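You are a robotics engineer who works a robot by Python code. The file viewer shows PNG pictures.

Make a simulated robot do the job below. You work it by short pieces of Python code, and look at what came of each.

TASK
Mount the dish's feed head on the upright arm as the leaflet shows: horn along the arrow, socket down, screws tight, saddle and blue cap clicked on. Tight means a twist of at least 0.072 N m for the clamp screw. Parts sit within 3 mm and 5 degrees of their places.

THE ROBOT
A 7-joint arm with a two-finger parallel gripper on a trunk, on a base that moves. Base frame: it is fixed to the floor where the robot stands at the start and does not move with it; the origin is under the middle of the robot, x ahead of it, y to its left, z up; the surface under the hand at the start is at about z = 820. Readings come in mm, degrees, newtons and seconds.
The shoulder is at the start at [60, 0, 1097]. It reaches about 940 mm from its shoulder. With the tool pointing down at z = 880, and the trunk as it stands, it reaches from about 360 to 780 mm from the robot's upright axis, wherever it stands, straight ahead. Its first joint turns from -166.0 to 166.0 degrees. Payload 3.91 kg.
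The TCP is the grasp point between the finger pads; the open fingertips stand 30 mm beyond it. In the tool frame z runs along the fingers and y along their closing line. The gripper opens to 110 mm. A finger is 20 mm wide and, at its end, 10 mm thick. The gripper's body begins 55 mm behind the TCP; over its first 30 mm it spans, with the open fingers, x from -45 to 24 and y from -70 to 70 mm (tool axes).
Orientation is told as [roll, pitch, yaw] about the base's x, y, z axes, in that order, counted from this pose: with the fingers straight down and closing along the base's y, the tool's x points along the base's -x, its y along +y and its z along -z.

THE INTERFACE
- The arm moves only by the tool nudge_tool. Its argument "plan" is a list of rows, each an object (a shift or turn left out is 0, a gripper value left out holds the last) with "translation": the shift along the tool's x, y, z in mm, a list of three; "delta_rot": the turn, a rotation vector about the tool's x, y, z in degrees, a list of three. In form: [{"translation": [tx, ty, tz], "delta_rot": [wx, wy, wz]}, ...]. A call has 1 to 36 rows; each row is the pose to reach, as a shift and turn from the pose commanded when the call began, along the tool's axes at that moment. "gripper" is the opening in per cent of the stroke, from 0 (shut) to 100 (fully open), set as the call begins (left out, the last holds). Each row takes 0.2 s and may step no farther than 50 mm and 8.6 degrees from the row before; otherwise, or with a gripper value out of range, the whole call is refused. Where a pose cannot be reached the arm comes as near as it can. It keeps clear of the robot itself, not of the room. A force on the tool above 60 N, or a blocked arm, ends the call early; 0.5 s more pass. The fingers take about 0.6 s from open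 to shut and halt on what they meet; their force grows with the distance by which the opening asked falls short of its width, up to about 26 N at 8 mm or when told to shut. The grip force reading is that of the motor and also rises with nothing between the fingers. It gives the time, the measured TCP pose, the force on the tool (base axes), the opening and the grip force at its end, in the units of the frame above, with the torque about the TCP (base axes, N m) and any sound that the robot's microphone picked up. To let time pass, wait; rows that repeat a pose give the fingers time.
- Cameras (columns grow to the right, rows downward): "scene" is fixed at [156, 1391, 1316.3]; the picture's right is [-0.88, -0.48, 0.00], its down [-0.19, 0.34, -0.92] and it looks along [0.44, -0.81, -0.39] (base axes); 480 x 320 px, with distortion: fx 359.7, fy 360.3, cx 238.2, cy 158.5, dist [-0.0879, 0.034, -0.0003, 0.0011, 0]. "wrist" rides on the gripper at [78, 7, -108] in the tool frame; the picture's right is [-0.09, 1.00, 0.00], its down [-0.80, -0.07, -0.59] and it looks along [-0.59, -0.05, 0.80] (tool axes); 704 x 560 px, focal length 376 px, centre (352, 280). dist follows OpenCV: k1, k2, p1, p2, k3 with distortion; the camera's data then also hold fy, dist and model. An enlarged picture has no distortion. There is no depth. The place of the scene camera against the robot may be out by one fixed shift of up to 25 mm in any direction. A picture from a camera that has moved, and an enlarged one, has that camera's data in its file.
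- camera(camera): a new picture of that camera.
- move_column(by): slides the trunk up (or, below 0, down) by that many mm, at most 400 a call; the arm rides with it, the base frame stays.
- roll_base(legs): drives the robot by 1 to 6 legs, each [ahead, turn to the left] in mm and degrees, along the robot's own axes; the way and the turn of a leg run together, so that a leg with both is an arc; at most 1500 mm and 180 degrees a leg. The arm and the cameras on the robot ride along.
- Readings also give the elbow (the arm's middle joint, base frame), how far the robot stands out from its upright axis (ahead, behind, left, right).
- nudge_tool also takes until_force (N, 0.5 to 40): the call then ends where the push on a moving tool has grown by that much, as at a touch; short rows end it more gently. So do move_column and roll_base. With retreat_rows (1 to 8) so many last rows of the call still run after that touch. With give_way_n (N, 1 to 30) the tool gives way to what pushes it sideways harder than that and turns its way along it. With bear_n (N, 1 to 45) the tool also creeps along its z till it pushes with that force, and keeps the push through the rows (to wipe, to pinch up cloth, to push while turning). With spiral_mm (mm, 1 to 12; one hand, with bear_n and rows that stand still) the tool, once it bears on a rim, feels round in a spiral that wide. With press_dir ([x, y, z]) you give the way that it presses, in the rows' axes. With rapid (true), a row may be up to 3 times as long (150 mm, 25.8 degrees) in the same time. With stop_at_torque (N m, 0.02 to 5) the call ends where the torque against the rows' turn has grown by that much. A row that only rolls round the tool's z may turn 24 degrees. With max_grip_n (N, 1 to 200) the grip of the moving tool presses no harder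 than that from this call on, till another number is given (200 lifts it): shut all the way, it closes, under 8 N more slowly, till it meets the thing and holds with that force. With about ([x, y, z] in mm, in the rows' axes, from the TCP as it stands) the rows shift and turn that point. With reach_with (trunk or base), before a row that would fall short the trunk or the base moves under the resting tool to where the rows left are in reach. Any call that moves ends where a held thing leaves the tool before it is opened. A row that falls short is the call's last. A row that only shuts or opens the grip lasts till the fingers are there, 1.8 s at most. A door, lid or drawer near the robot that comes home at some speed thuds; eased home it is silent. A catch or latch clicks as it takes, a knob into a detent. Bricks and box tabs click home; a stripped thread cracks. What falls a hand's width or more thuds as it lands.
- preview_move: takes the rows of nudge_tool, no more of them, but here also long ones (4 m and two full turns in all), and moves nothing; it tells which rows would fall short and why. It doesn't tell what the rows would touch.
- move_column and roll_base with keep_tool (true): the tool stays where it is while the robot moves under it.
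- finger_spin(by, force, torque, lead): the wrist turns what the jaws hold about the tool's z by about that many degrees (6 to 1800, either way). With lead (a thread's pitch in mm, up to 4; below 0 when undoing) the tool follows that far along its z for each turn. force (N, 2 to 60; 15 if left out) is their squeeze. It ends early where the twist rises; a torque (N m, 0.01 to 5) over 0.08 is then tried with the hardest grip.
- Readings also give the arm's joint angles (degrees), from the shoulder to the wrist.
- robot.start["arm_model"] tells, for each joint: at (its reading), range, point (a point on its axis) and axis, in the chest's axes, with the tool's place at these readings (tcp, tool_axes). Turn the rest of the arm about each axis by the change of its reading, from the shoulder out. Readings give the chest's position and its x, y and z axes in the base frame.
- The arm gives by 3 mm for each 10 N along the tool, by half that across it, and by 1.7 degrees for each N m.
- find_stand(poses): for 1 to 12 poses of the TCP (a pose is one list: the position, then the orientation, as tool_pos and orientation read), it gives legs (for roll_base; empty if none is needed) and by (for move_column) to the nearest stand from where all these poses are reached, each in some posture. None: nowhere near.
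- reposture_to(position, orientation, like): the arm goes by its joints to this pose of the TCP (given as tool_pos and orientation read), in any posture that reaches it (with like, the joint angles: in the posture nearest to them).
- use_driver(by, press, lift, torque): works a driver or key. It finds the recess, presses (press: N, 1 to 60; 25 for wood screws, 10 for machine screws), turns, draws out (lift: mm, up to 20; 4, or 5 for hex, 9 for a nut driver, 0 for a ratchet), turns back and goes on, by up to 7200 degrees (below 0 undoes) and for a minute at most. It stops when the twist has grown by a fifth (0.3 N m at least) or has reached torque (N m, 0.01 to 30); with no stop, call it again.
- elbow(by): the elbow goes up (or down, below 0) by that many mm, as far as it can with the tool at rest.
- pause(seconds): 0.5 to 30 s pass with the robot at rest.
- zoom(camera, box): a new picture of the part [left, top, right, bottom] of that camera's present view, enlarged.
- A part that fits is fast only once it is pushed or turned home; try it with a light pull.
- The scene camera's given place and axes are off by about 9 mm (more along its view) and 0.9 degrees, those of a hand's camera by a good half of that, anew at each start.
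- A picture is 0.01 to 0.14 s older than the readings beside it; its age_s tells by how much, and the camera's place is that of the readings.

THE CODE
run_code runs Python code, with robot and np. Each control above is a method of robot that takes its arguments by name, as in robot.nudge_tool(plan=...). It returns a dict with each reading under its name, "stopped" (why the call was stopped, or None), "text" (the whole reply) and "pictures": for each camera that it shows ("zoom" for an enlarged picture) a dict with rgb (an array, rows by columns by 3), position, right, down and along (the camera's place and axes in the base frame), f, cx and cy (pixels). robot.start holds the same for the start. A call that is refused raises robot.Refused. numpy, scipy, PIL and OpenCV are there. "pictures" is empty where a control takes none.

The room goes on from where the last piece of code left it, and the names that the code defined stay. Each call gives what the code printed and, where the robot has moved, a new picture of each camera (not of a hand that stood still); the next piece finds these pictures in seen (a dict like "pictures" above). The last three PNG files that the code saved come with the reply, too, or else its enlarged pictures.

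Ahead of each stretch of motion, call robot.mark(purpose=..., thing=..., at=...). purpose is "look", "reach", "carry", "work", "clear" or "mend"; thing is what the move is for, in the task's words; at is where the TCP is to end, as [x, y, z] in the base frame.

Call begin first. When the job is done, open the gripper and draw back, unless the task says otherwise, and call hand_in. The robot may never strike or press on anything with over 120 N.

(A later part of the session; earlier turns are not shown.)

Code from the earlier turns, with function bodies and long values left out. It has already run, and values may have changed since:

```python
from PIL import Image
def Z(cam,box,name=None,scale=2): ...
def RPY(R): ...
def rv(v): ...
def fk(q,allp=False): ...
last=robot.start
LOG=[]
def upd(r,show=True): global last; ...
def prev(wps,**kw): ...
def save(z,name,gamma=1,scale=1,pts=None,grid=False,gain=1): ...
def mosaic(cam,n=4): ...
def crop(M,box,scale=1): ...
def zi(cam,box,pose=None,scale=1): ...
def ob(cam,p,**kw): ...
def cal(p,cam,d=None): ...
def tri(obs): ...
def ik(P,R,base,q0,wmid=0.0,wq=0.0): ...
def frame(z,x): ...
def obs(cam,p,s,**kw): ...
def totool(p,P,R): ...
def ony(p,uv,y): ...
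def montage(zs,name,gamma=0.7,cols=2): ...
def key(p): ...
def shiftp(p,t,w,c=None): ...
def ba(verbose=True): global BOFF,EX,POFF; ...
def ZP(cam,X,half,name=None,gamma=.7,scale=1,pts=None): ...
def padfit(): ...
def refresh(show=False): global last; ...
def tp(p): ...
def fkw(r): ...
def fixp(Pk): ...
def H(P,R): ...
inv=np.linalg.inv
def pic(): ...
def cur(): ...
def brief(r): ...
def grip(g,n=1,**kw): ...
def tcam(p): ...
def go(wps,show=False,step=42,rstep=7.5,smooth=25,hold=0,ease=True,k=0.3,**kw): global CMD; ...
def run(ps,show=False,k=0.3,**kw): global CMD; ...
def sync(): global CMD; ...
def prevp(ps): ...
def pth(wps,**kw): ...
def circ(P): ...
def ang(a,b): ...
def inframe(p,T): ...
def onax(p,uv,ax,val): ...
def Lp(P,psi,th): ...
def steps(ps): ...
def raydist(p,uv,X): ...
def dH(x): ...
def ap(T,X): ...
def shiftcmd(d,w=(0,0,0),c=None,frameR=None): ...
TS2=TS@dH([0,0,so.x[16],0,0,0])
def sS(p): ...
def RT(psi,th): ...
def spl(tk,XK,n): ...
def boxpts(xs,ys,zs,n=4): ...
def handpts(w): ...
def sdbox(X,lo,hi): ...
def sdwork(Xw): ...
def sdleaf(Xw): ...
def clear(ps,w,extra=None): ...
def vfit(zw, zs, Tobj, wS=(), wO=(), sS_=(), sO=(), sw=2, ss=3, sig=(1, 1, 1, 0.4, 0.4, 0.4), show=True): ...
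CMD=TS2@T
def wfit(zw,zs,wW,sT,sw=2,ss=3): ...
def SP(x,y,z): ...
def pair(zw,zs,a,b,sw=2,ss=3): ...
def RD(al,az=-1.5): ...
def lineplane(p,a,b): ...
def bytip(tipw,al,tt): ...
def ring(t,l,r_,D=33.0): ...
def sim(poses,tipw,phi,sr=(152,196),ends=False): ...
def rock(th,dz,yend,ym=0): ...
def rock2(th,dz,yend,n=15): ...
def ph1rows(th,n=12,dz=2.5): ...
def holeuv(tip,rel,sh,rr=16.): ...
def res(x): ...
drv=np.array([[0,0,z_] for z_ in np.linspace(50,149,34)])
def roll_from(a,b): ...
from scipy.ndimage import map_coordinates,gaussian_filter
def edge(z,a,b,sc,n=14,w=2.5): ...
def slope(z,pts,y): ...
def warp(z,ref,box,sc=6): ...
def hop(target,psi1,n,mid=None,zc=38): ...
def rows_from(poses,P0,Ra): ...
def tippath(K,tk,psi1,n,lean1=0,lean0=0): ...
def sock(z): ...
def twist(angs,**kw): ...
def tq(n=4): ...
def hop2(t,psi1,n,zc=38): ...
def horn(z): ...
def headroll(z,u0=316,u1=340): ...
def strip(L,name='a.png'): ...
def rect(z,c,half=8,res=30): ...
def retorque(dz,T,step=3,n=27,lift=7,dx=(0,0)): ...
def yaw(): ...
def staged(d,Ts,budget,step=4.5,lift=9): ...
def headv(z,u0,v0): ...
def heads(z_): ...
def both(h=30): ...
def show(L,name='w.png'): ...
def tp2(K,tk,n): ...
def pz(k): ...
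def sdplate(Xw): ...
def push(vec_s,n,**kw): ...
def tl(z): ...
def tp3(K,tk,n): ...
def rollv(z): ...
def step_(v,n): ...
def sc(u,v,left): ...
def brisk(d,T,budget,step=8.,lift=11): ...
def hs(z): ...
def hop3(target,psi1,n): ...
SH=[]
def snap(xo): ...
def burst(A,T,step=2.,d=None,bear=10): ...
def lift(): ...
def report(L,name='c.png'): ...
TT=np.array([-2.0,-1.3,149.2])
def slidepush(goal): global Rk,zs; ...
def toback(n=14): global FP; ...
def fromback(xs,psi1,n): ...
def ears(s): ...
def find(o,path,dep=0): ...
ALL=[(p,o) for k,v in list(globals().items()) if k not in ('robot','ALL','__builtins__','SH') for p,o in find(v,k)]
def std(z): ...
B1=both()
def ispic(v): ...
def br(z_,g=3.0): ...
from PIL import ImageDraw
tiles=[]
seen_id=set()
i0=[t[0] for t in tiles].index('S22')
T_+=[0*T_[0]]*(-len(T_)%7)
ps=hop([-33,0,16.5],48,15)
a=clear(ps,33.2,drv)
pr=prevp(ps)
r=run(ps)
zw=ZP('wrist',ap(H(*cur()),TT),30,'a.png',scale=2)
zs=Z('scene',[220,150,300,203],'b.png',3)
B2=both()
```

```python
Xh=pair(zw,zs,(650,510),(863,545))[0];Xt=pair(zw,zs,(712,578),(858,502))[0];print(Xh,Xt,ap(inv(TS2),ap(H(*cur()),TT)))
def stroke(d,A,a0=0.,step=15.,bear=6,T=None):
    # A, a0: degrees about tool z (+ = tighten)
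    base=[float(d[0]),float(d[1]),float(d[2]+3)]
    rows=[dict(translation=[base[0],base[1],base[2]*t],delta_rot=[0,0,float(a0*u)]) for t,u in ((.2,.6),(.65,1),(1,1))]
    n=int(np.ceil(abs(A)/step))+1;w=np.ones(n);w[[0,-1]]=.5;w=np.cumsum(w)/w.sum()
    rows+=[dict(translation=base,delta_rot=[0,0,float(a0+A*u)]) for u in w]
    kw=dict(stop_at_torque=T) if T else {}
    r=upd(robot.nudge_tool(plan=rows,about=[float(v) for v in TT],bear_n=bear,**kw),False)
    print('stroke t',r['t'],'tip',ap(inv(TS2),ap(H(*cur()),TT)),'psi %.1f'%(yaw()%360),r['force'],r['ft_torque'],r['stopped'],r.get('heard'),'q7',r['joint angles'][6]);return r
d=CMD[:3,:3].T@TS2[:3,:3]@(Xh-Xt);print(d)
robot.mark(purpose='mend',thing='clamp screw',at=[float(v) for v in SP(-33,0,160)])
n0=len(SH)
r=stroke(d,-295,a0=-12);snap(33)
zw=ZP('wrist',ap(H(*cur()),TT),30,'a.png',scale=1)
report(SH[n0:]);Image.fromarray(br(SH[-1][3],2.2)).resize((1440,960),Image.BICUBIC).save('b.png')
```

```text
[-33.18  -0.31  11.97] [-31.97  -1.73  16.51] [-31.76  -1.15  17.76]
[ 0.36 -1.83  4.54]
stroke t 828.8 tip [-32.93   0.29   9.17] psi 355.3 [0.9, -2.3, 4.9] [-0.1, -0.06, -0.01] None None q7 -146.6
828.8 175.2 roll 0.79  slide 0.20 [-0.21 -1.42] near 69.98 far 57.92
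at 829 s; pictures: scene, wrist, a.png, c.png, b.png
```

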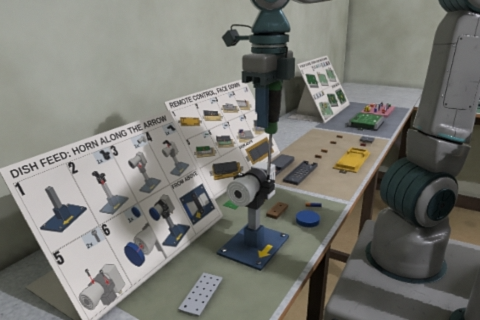

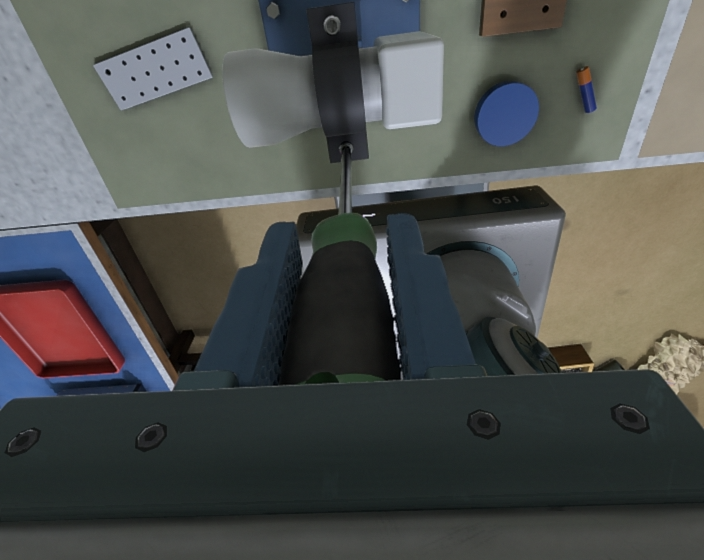

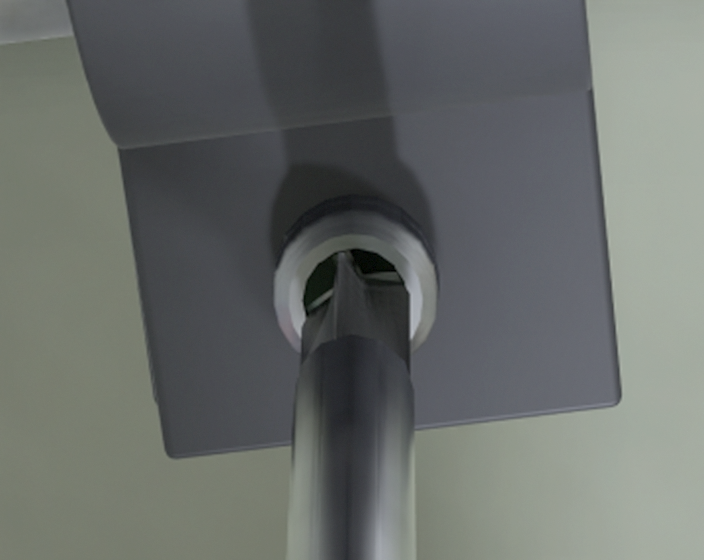

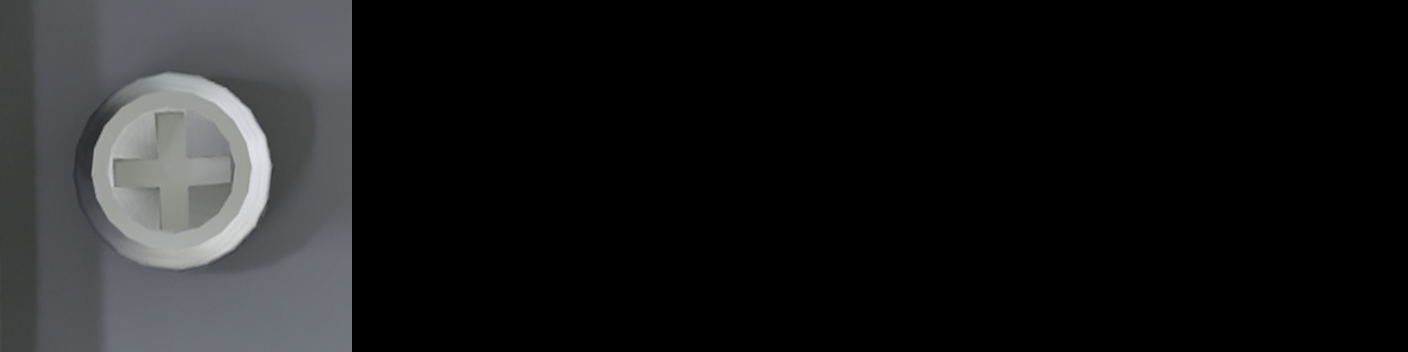

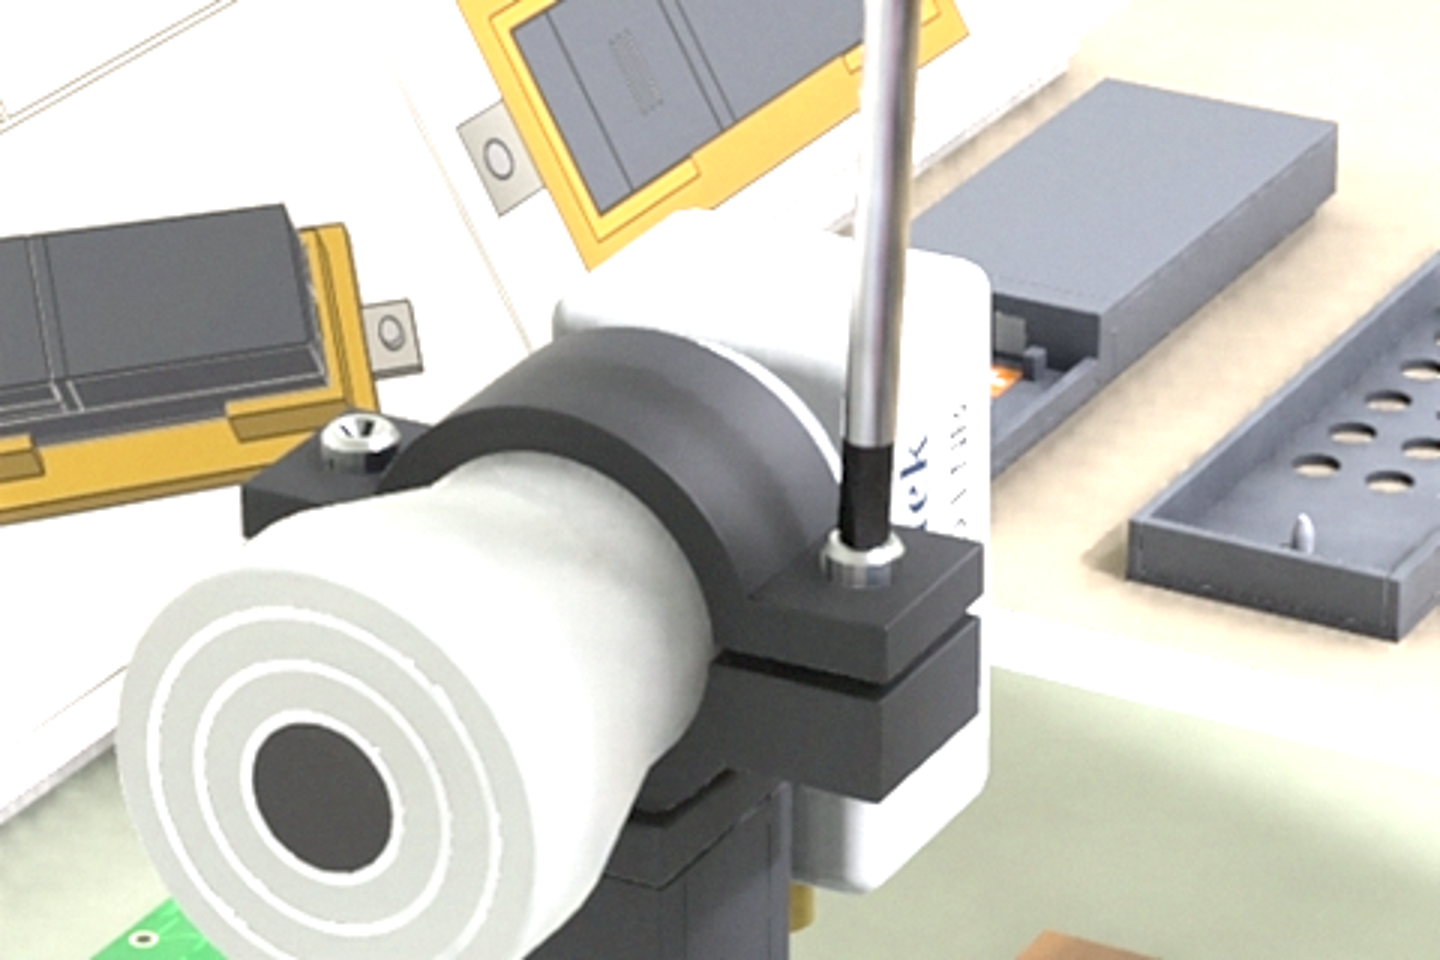

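```python
def windback(A,ztip,xy=(-33,0),step=22.):
    # lift the tip to ztip (saddle axes) and roll A degrees about it, putting the tool upright again
    P,R=cur();tip=ap(inv(TS2),P+R@TT);psi0=yaw()
    dz=ztip-tip[2]+(0 if last['stopped'] else max(0,last['force'][2])*.3)
    up=R.T@TS2[:3,:3]@np.array([0,0,dz]);lat=R.T@TS2[:3,:3]@np.array([xy[0]-tip[0],xy[1]-tip[1],0])*.5
    rows=[dict(translation=(up*t).tolist(),delta_rot=[0,0,float(np.sign(A)*a)]) for t,a in ((.55,1),(1,3))]
    n=int(np.ceil(abs(A)/step))+1;w=np.ones(n);w[[0,-1]]=.5;w=np.cumsum(w)/w.sum()
    rows+=[dict(translation=(up+lat*u).tolist(),delta_rot=[0,0,float(np.sign(A)*3+(A-np.sign(A)*3)*u)]) for u in w]
    try: r=robot.nudge_tool(plan=rows,about=[float(v) for v in TT])
    except robot.Refused as e:
        print(e)
        for q in rows[1:]: q['translation']=(up+lat).tolist()
        r=robot.nudge_tool(plan=rows,about=[float(v) for v in TT])
    r=upd(r,False);sync();print('back t',r['t'],'tip',ap(inv(TS2),ap(H(*cur()),TT)),'psi %.1f'%(yaw()%360),r['orientation'],r['force'],r['stopped'],r.get('heard'),'q7',r['joint angles'][6]);return r
r=windback(273,16)
zw=ZP('wrist',ap(H(*cur()),TT),30,'a.png',scale=2);zs=Z('scene',[220,150,300,203],'b.png',3)
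print(headroll(zs),hs(zs),heads(zs))
```

```text
back t 832.3 tip [-33.5    1.18  17.09] psi 82.3 [0.0, 0.0, -97.6] [-0.3, -0.1, -1.8] None None q7 114.9
roll 0.99  slide 0.07 [-0.06 -1.39] near 69.95 far 57.90
at 832 s; pictures: scene, wrist, a.png, b.png
```

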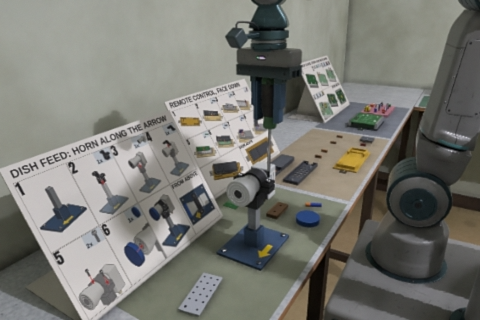

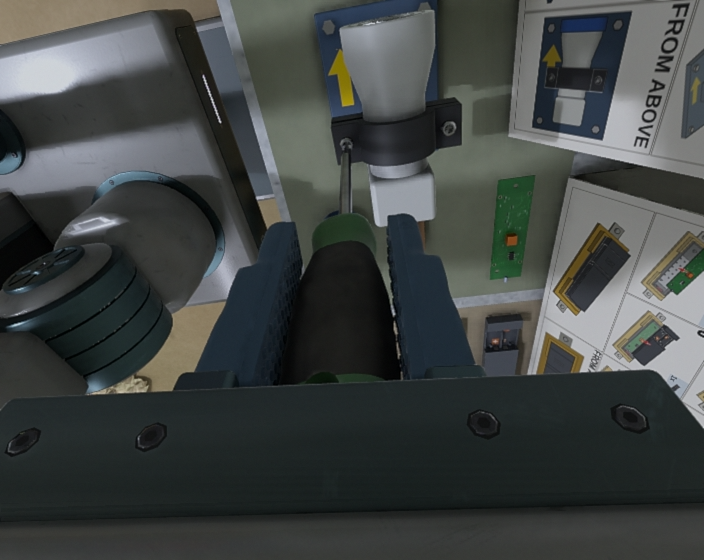

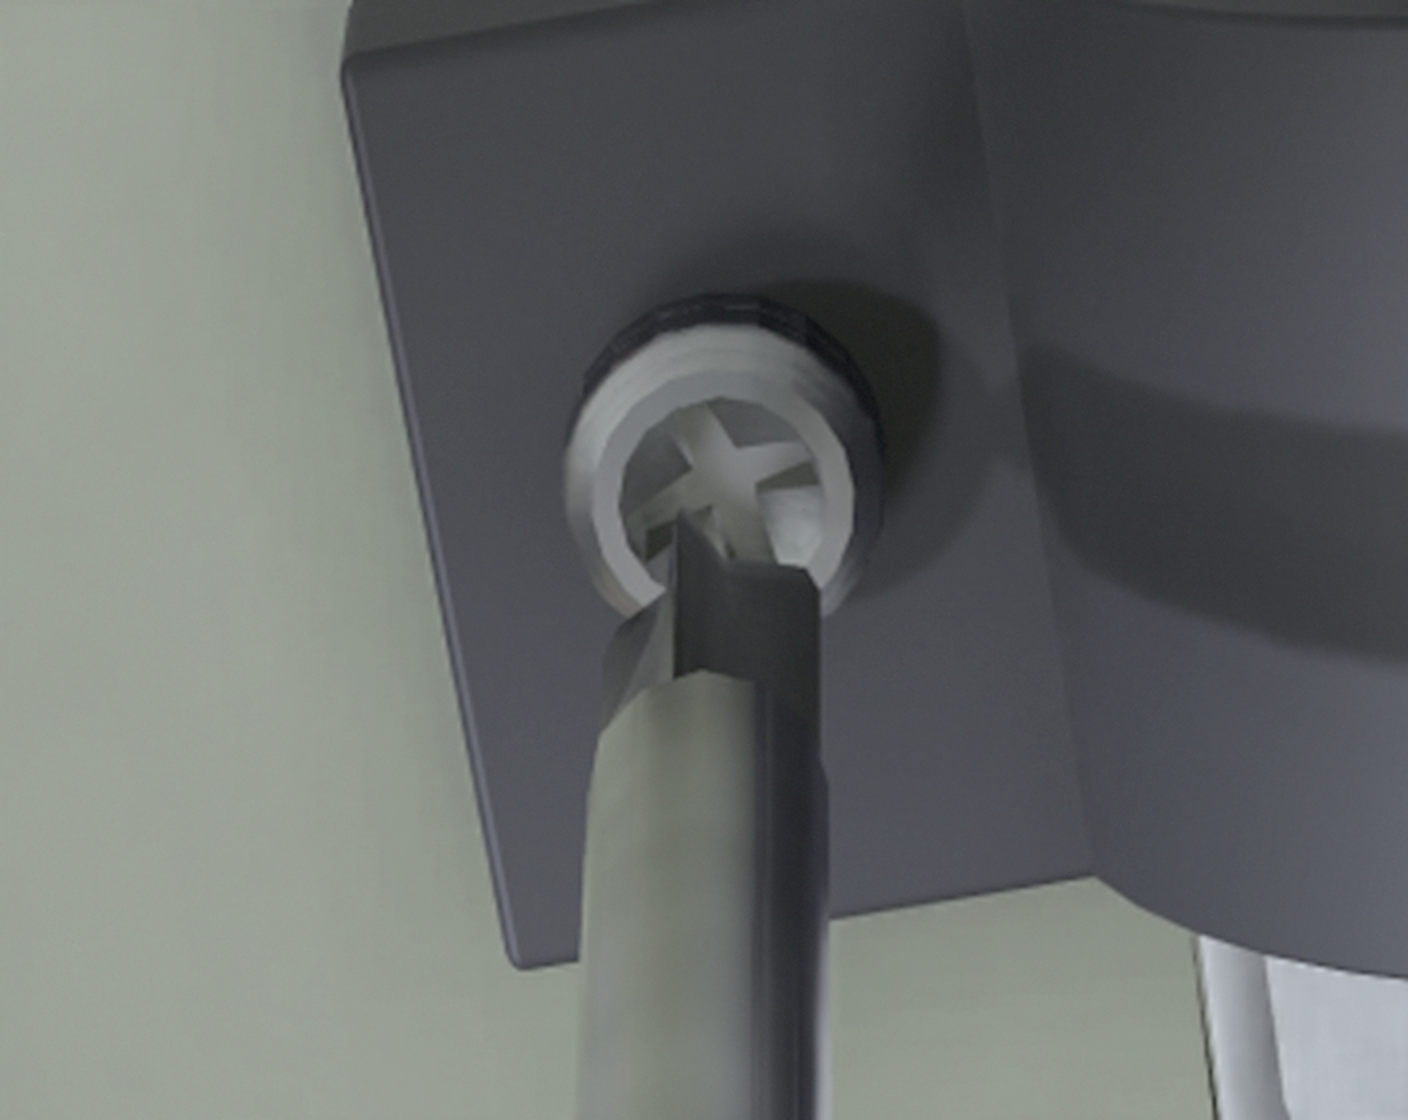

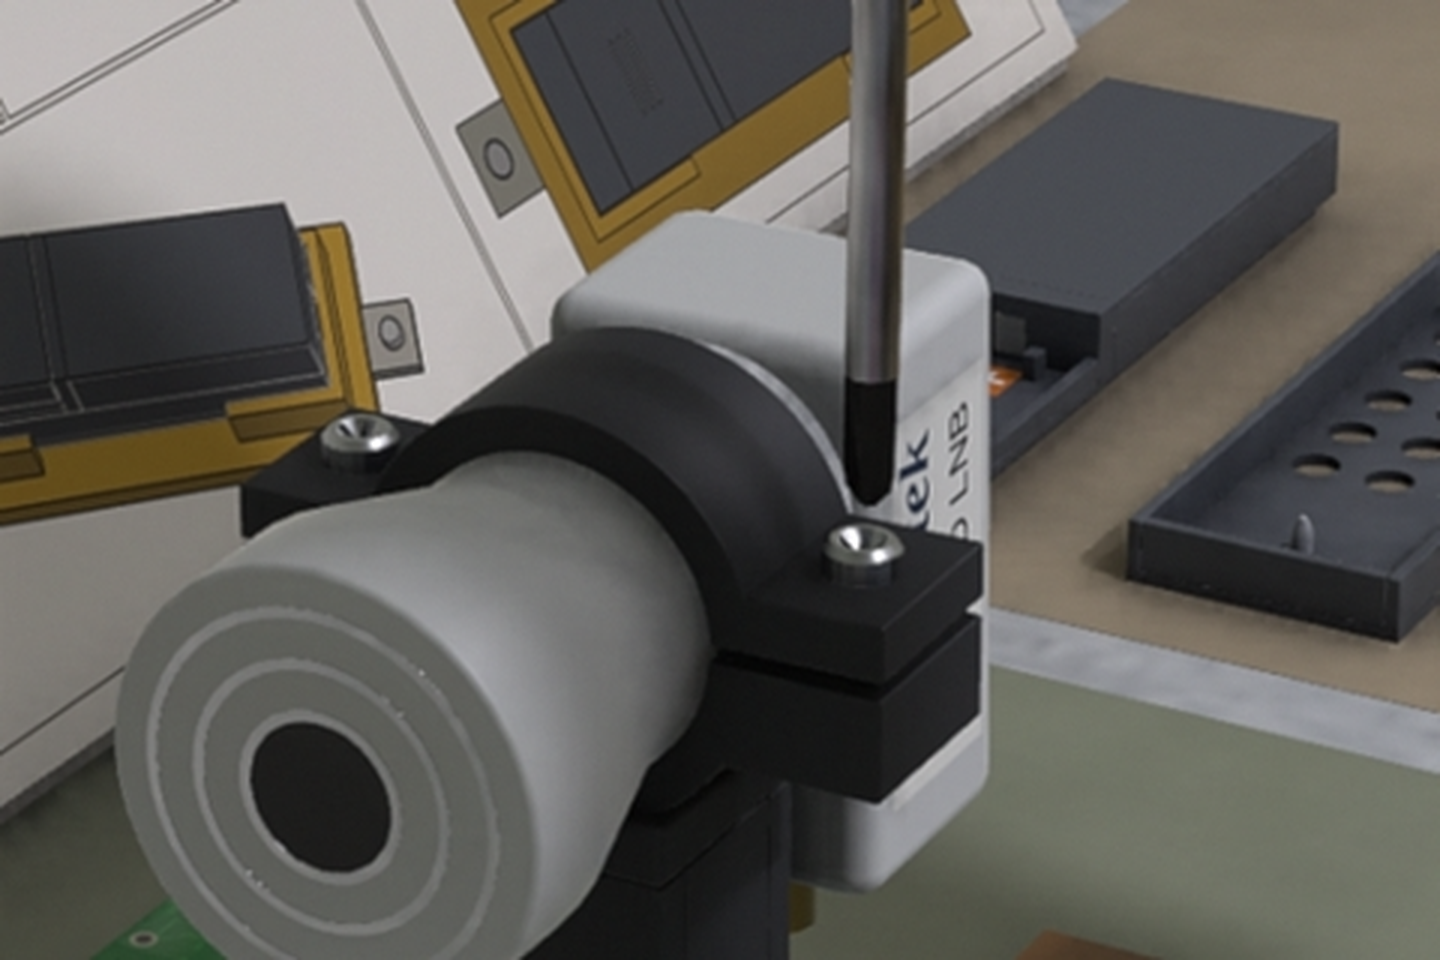

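```python
Xh=pair(zw,zs,(723,500),(864,540))[0];Xt=pair(zw,zs,(712,578),(871,505))[0];print(Xh,Xt,ap(inv(TS2),ap(H(*cur()),TT)))
d=CMD[:3,:3].T@TS2[:3,:3]@(Xh-Xt);print(d)
r=stroke(d,-273)
r=windback(273,16.3)
zw=ZP('wrist',ap(H(*cur()),TT),30,'a.png',scale=2);zs=Z('scene',[220,150,300,203],'b.png',3)
print(headroll(zs),hs(zs),heads(zs));ZU=[zs]
```

```text
[-33.39   1.21  13.1 ] [-33.78   0.39  17.17] [-33.5    1.18  17.09]
[0.84 0.32 4.07]
stroke t 837.4 tip [-32.99   1.21  10.76] psi 355.1 [1.0, -1.1, 4.2] [-0.08, -0.19, 0.01] None None q7 -147.0
back t 841.5 tip [-35.16  -0.98  15.09] psi 82.3 [-0.3, -0.1, -97.7] [-0.2, 0.4, -0.5] None None q7 113.5
roll 1.31  slide -0.23 [ 0.32 -1.52] near 69.36 far 57.90
at 842 s; pictures: scene, wrist, a.png, b.png
```

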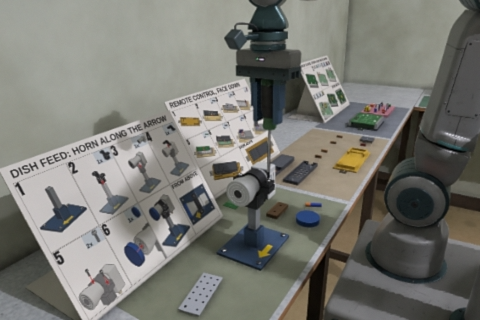

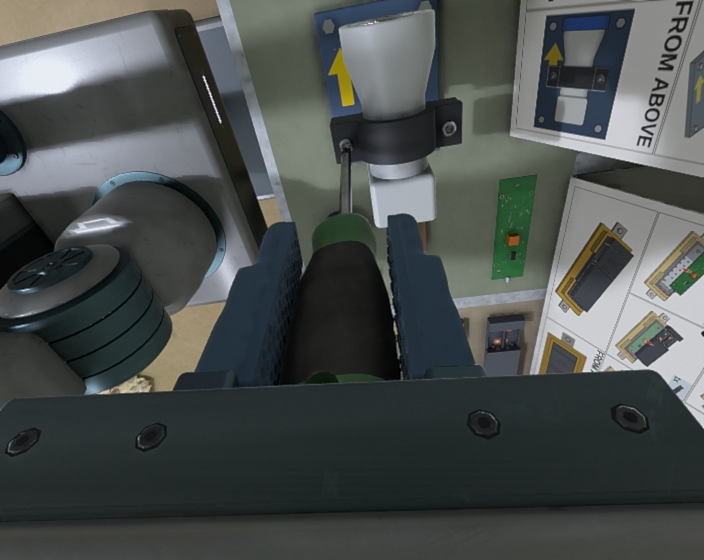

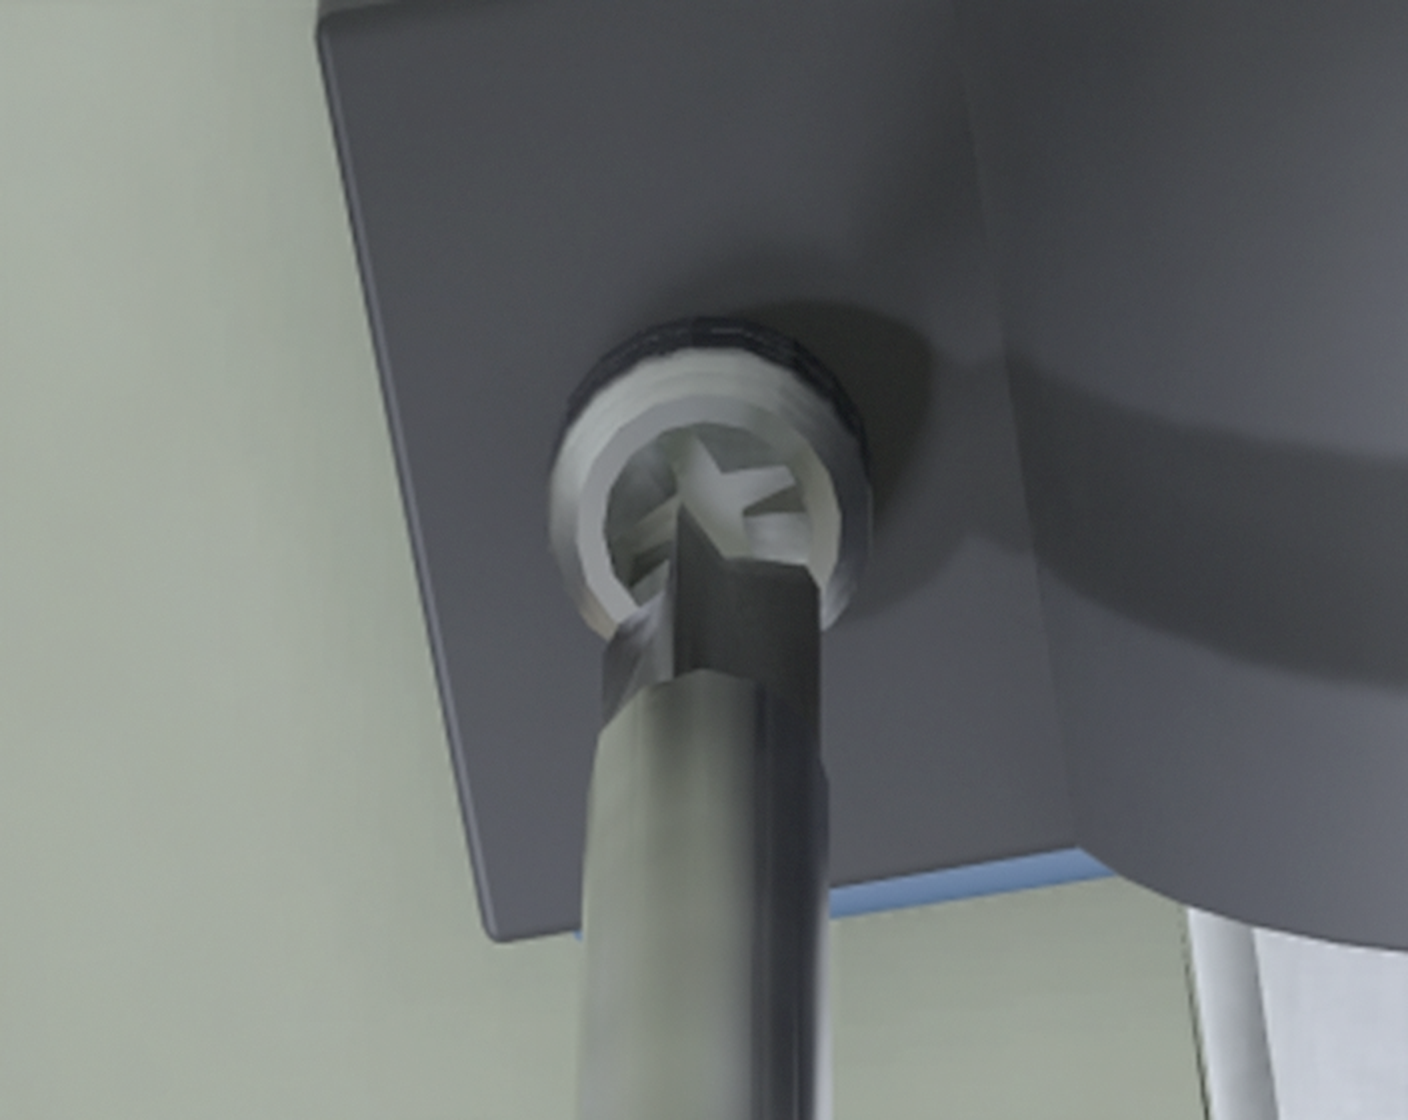

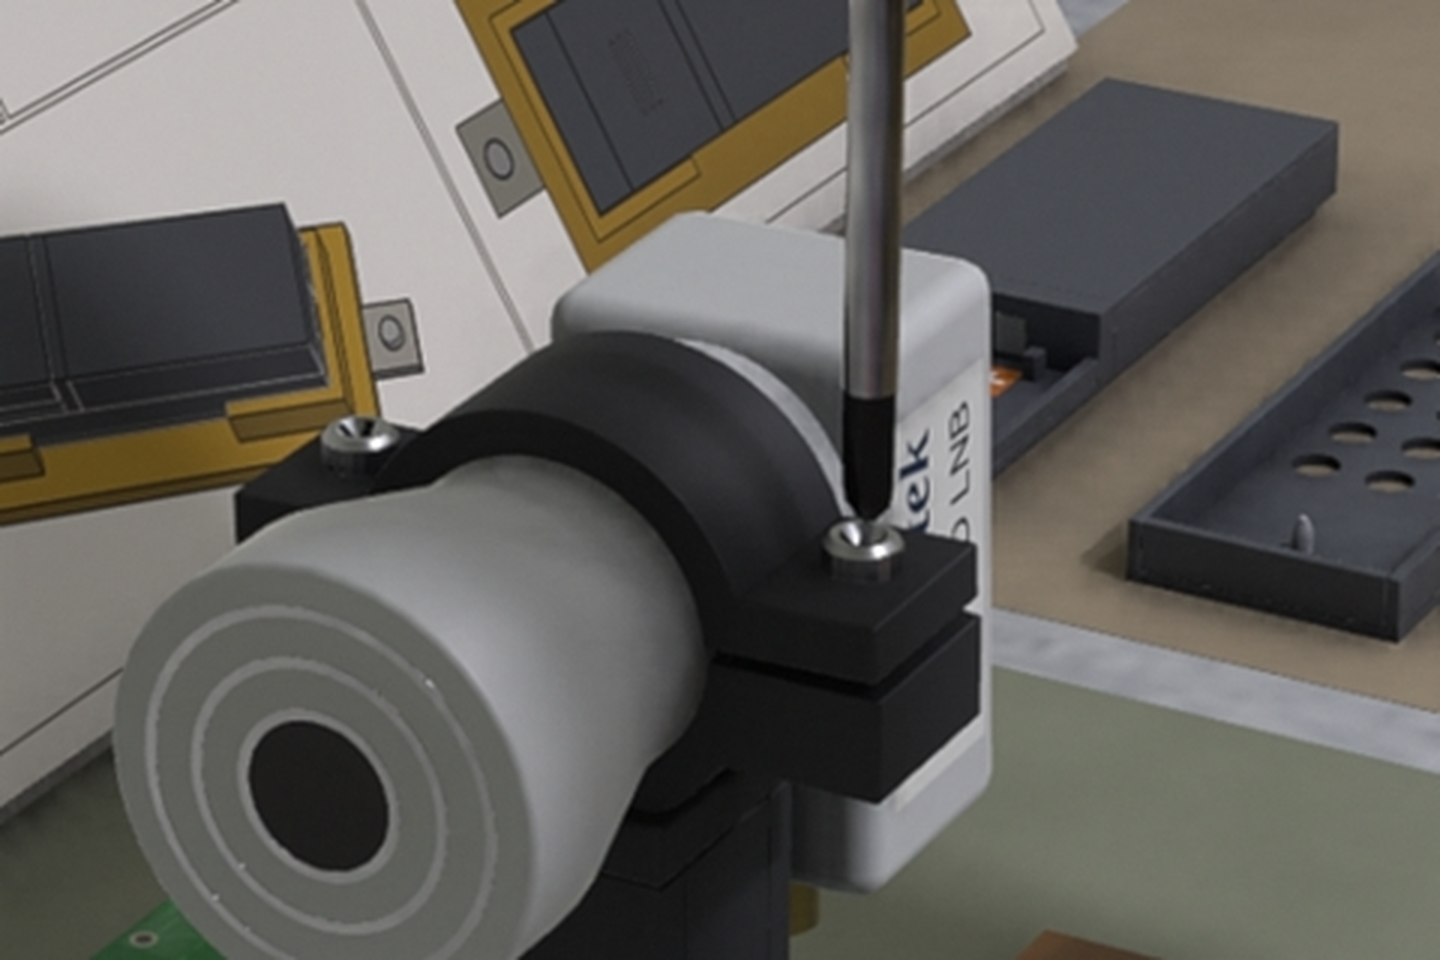

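```python
Xh=pair(zw,zs,(710,528),(864,534))[0];Xt=pair(zw,zs,(712,578),(869,521))[0];print(Xh,Xt,ap(inv(TS2),ap(H(*cur()),TT)))
d=CMD[:3,:3].T@TS2[:3,:3]@(Xh-Xt);print(d)
r=stroke(d,-273)
r=windback(273,17.5)
zw=ZP('wrist',ap(H(*cur()),TT),30,'a.png',scale=2);zs=Z('scene',[220,150,300,203],'b.png',3)
print(headroll(zs),hs(zs),heads(zs));ZU+=[zs]
```

```text
[-34.24  -0.01  13.88] [-34.33  -0.99  15.1 ] [-35.16  -0.98  15.09]
[0.98 0.02 1.23]
stroke t 846.6 tip [-32.91  -0.41  12.  ] psi 355.2 [-0.1, -0.9, 4.7] [-0.12, -0.03, -0.03] None None q7 -148.5
back t 850.7 tip [-33.39   1.27  16.44] psi 82.2 [0.1, -0.1, -97.8] [-0.3, 0.6, -1.4] None None q7 112.8
roll 1.53  slide -0.29 [ 0.35 -1.5 ] near 68.73 far 57.91
at 851 s; pictures: scene, wrist, a.png, b.png
```

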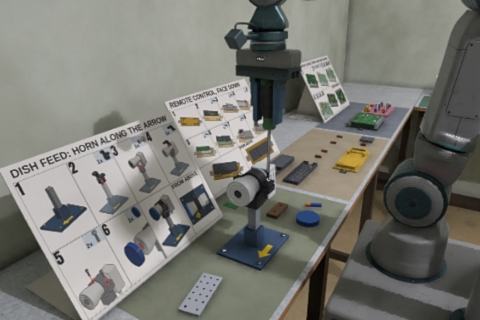

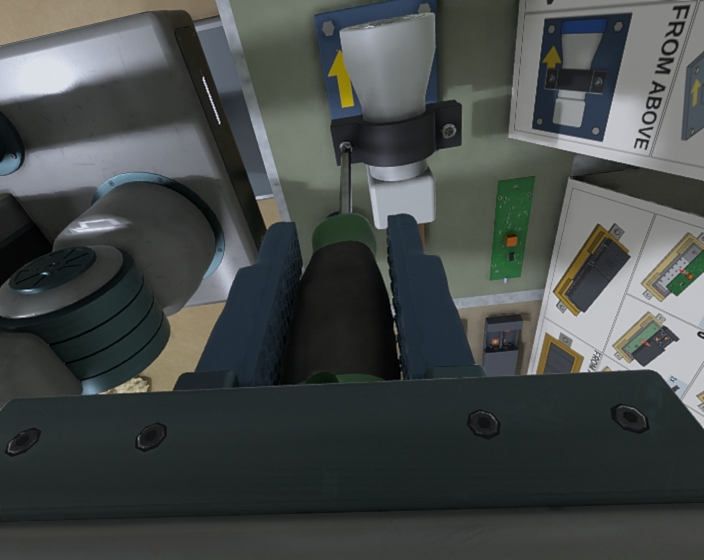

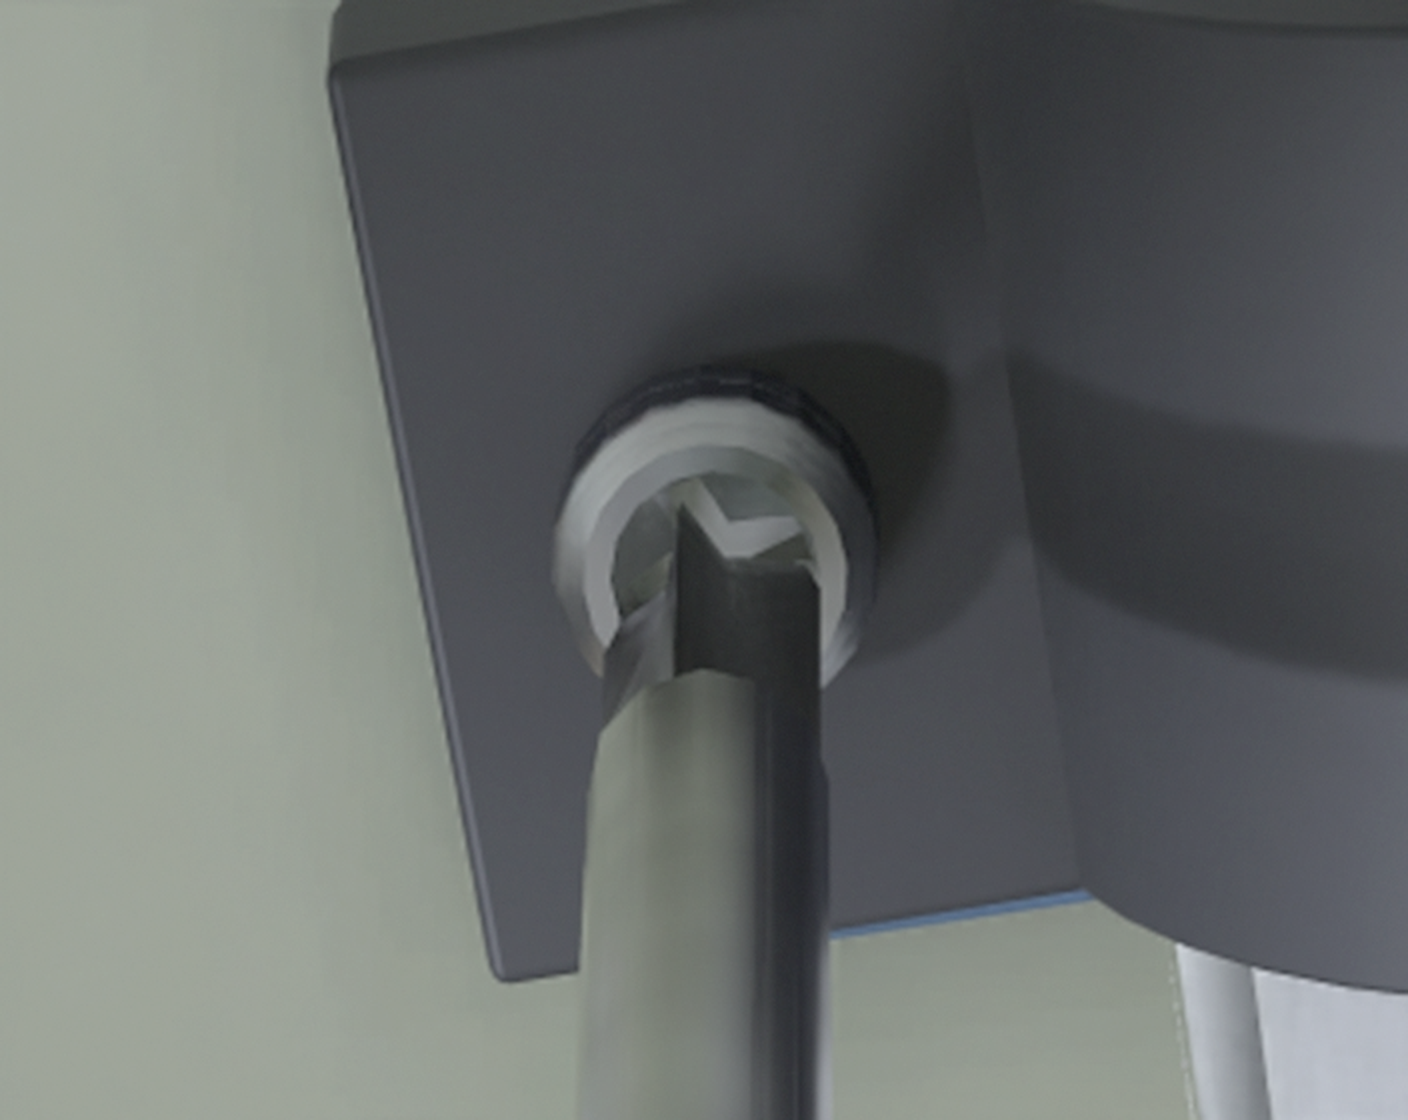

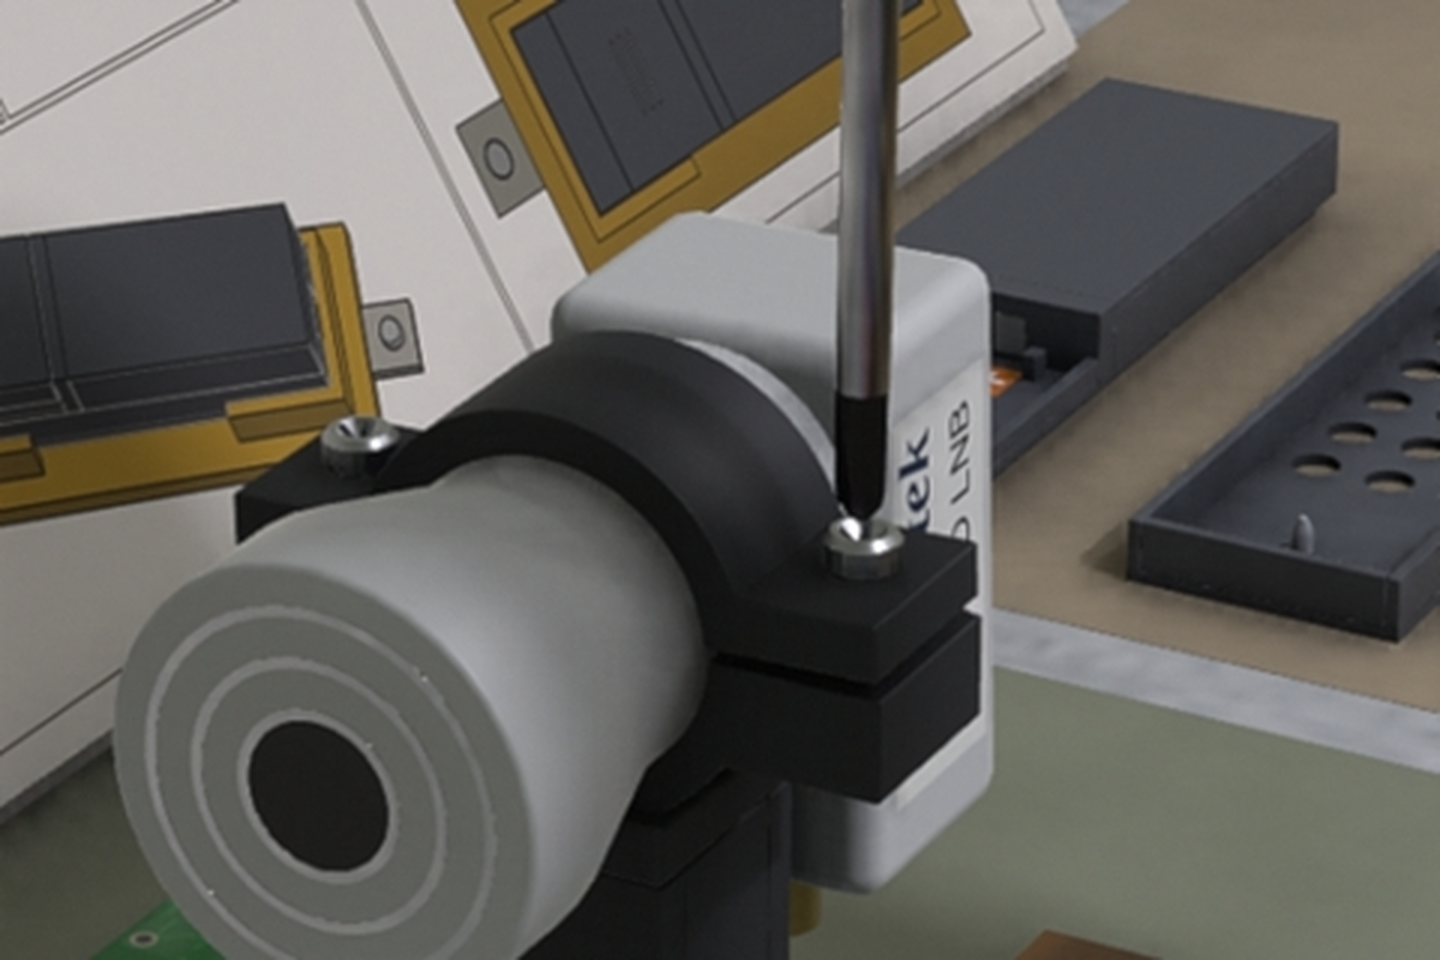

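```python
Xh=pair(zw,zs,(716,578),(863,528))[0];Xt=pair(zw,zs,(712,578),(862,520))[0];print(Xh,Xt)
d=CMD[:3,:3].T@TS2[:3,:3]@(Xh-Xt);print(d)
r=stroke(d,-273,bear=5)
r=windback(273,19)
zw=ZP('wrist',ap(H(*cur()),TT),30,'a.png',scale=2);zs=Z('scene',[220,150,300,203],'b.png',3)
print(headroll(zs),hs(zs),heads(zs),headv(zs,287,172)*.372);ZU+=[zs]
```

```text
[-33.25   0.07  14.22] [-33.29   0.44  15.36]
[-0.36  0.07  1.15]
stroke t 855.7 tip [-32.32  -0.96  12.86] psi 355.5 [0.1, -1.5, 2.7] [-0.12, -0.06, -0.04] None None q7 -149.3
back t 859.7 tip [-34.34   0.15  17.32] psi 82.2 [-0.3, -0.1, -97.7] [0.4, 0.6, -0.5] None None q7 112.0
roll 1.68  slide -0.28 [ 0.3  -1.45] near 71.13 far 57.92 68.0889663402458
at 860 s; pictures: scene, wrist, a.png, b.png
```

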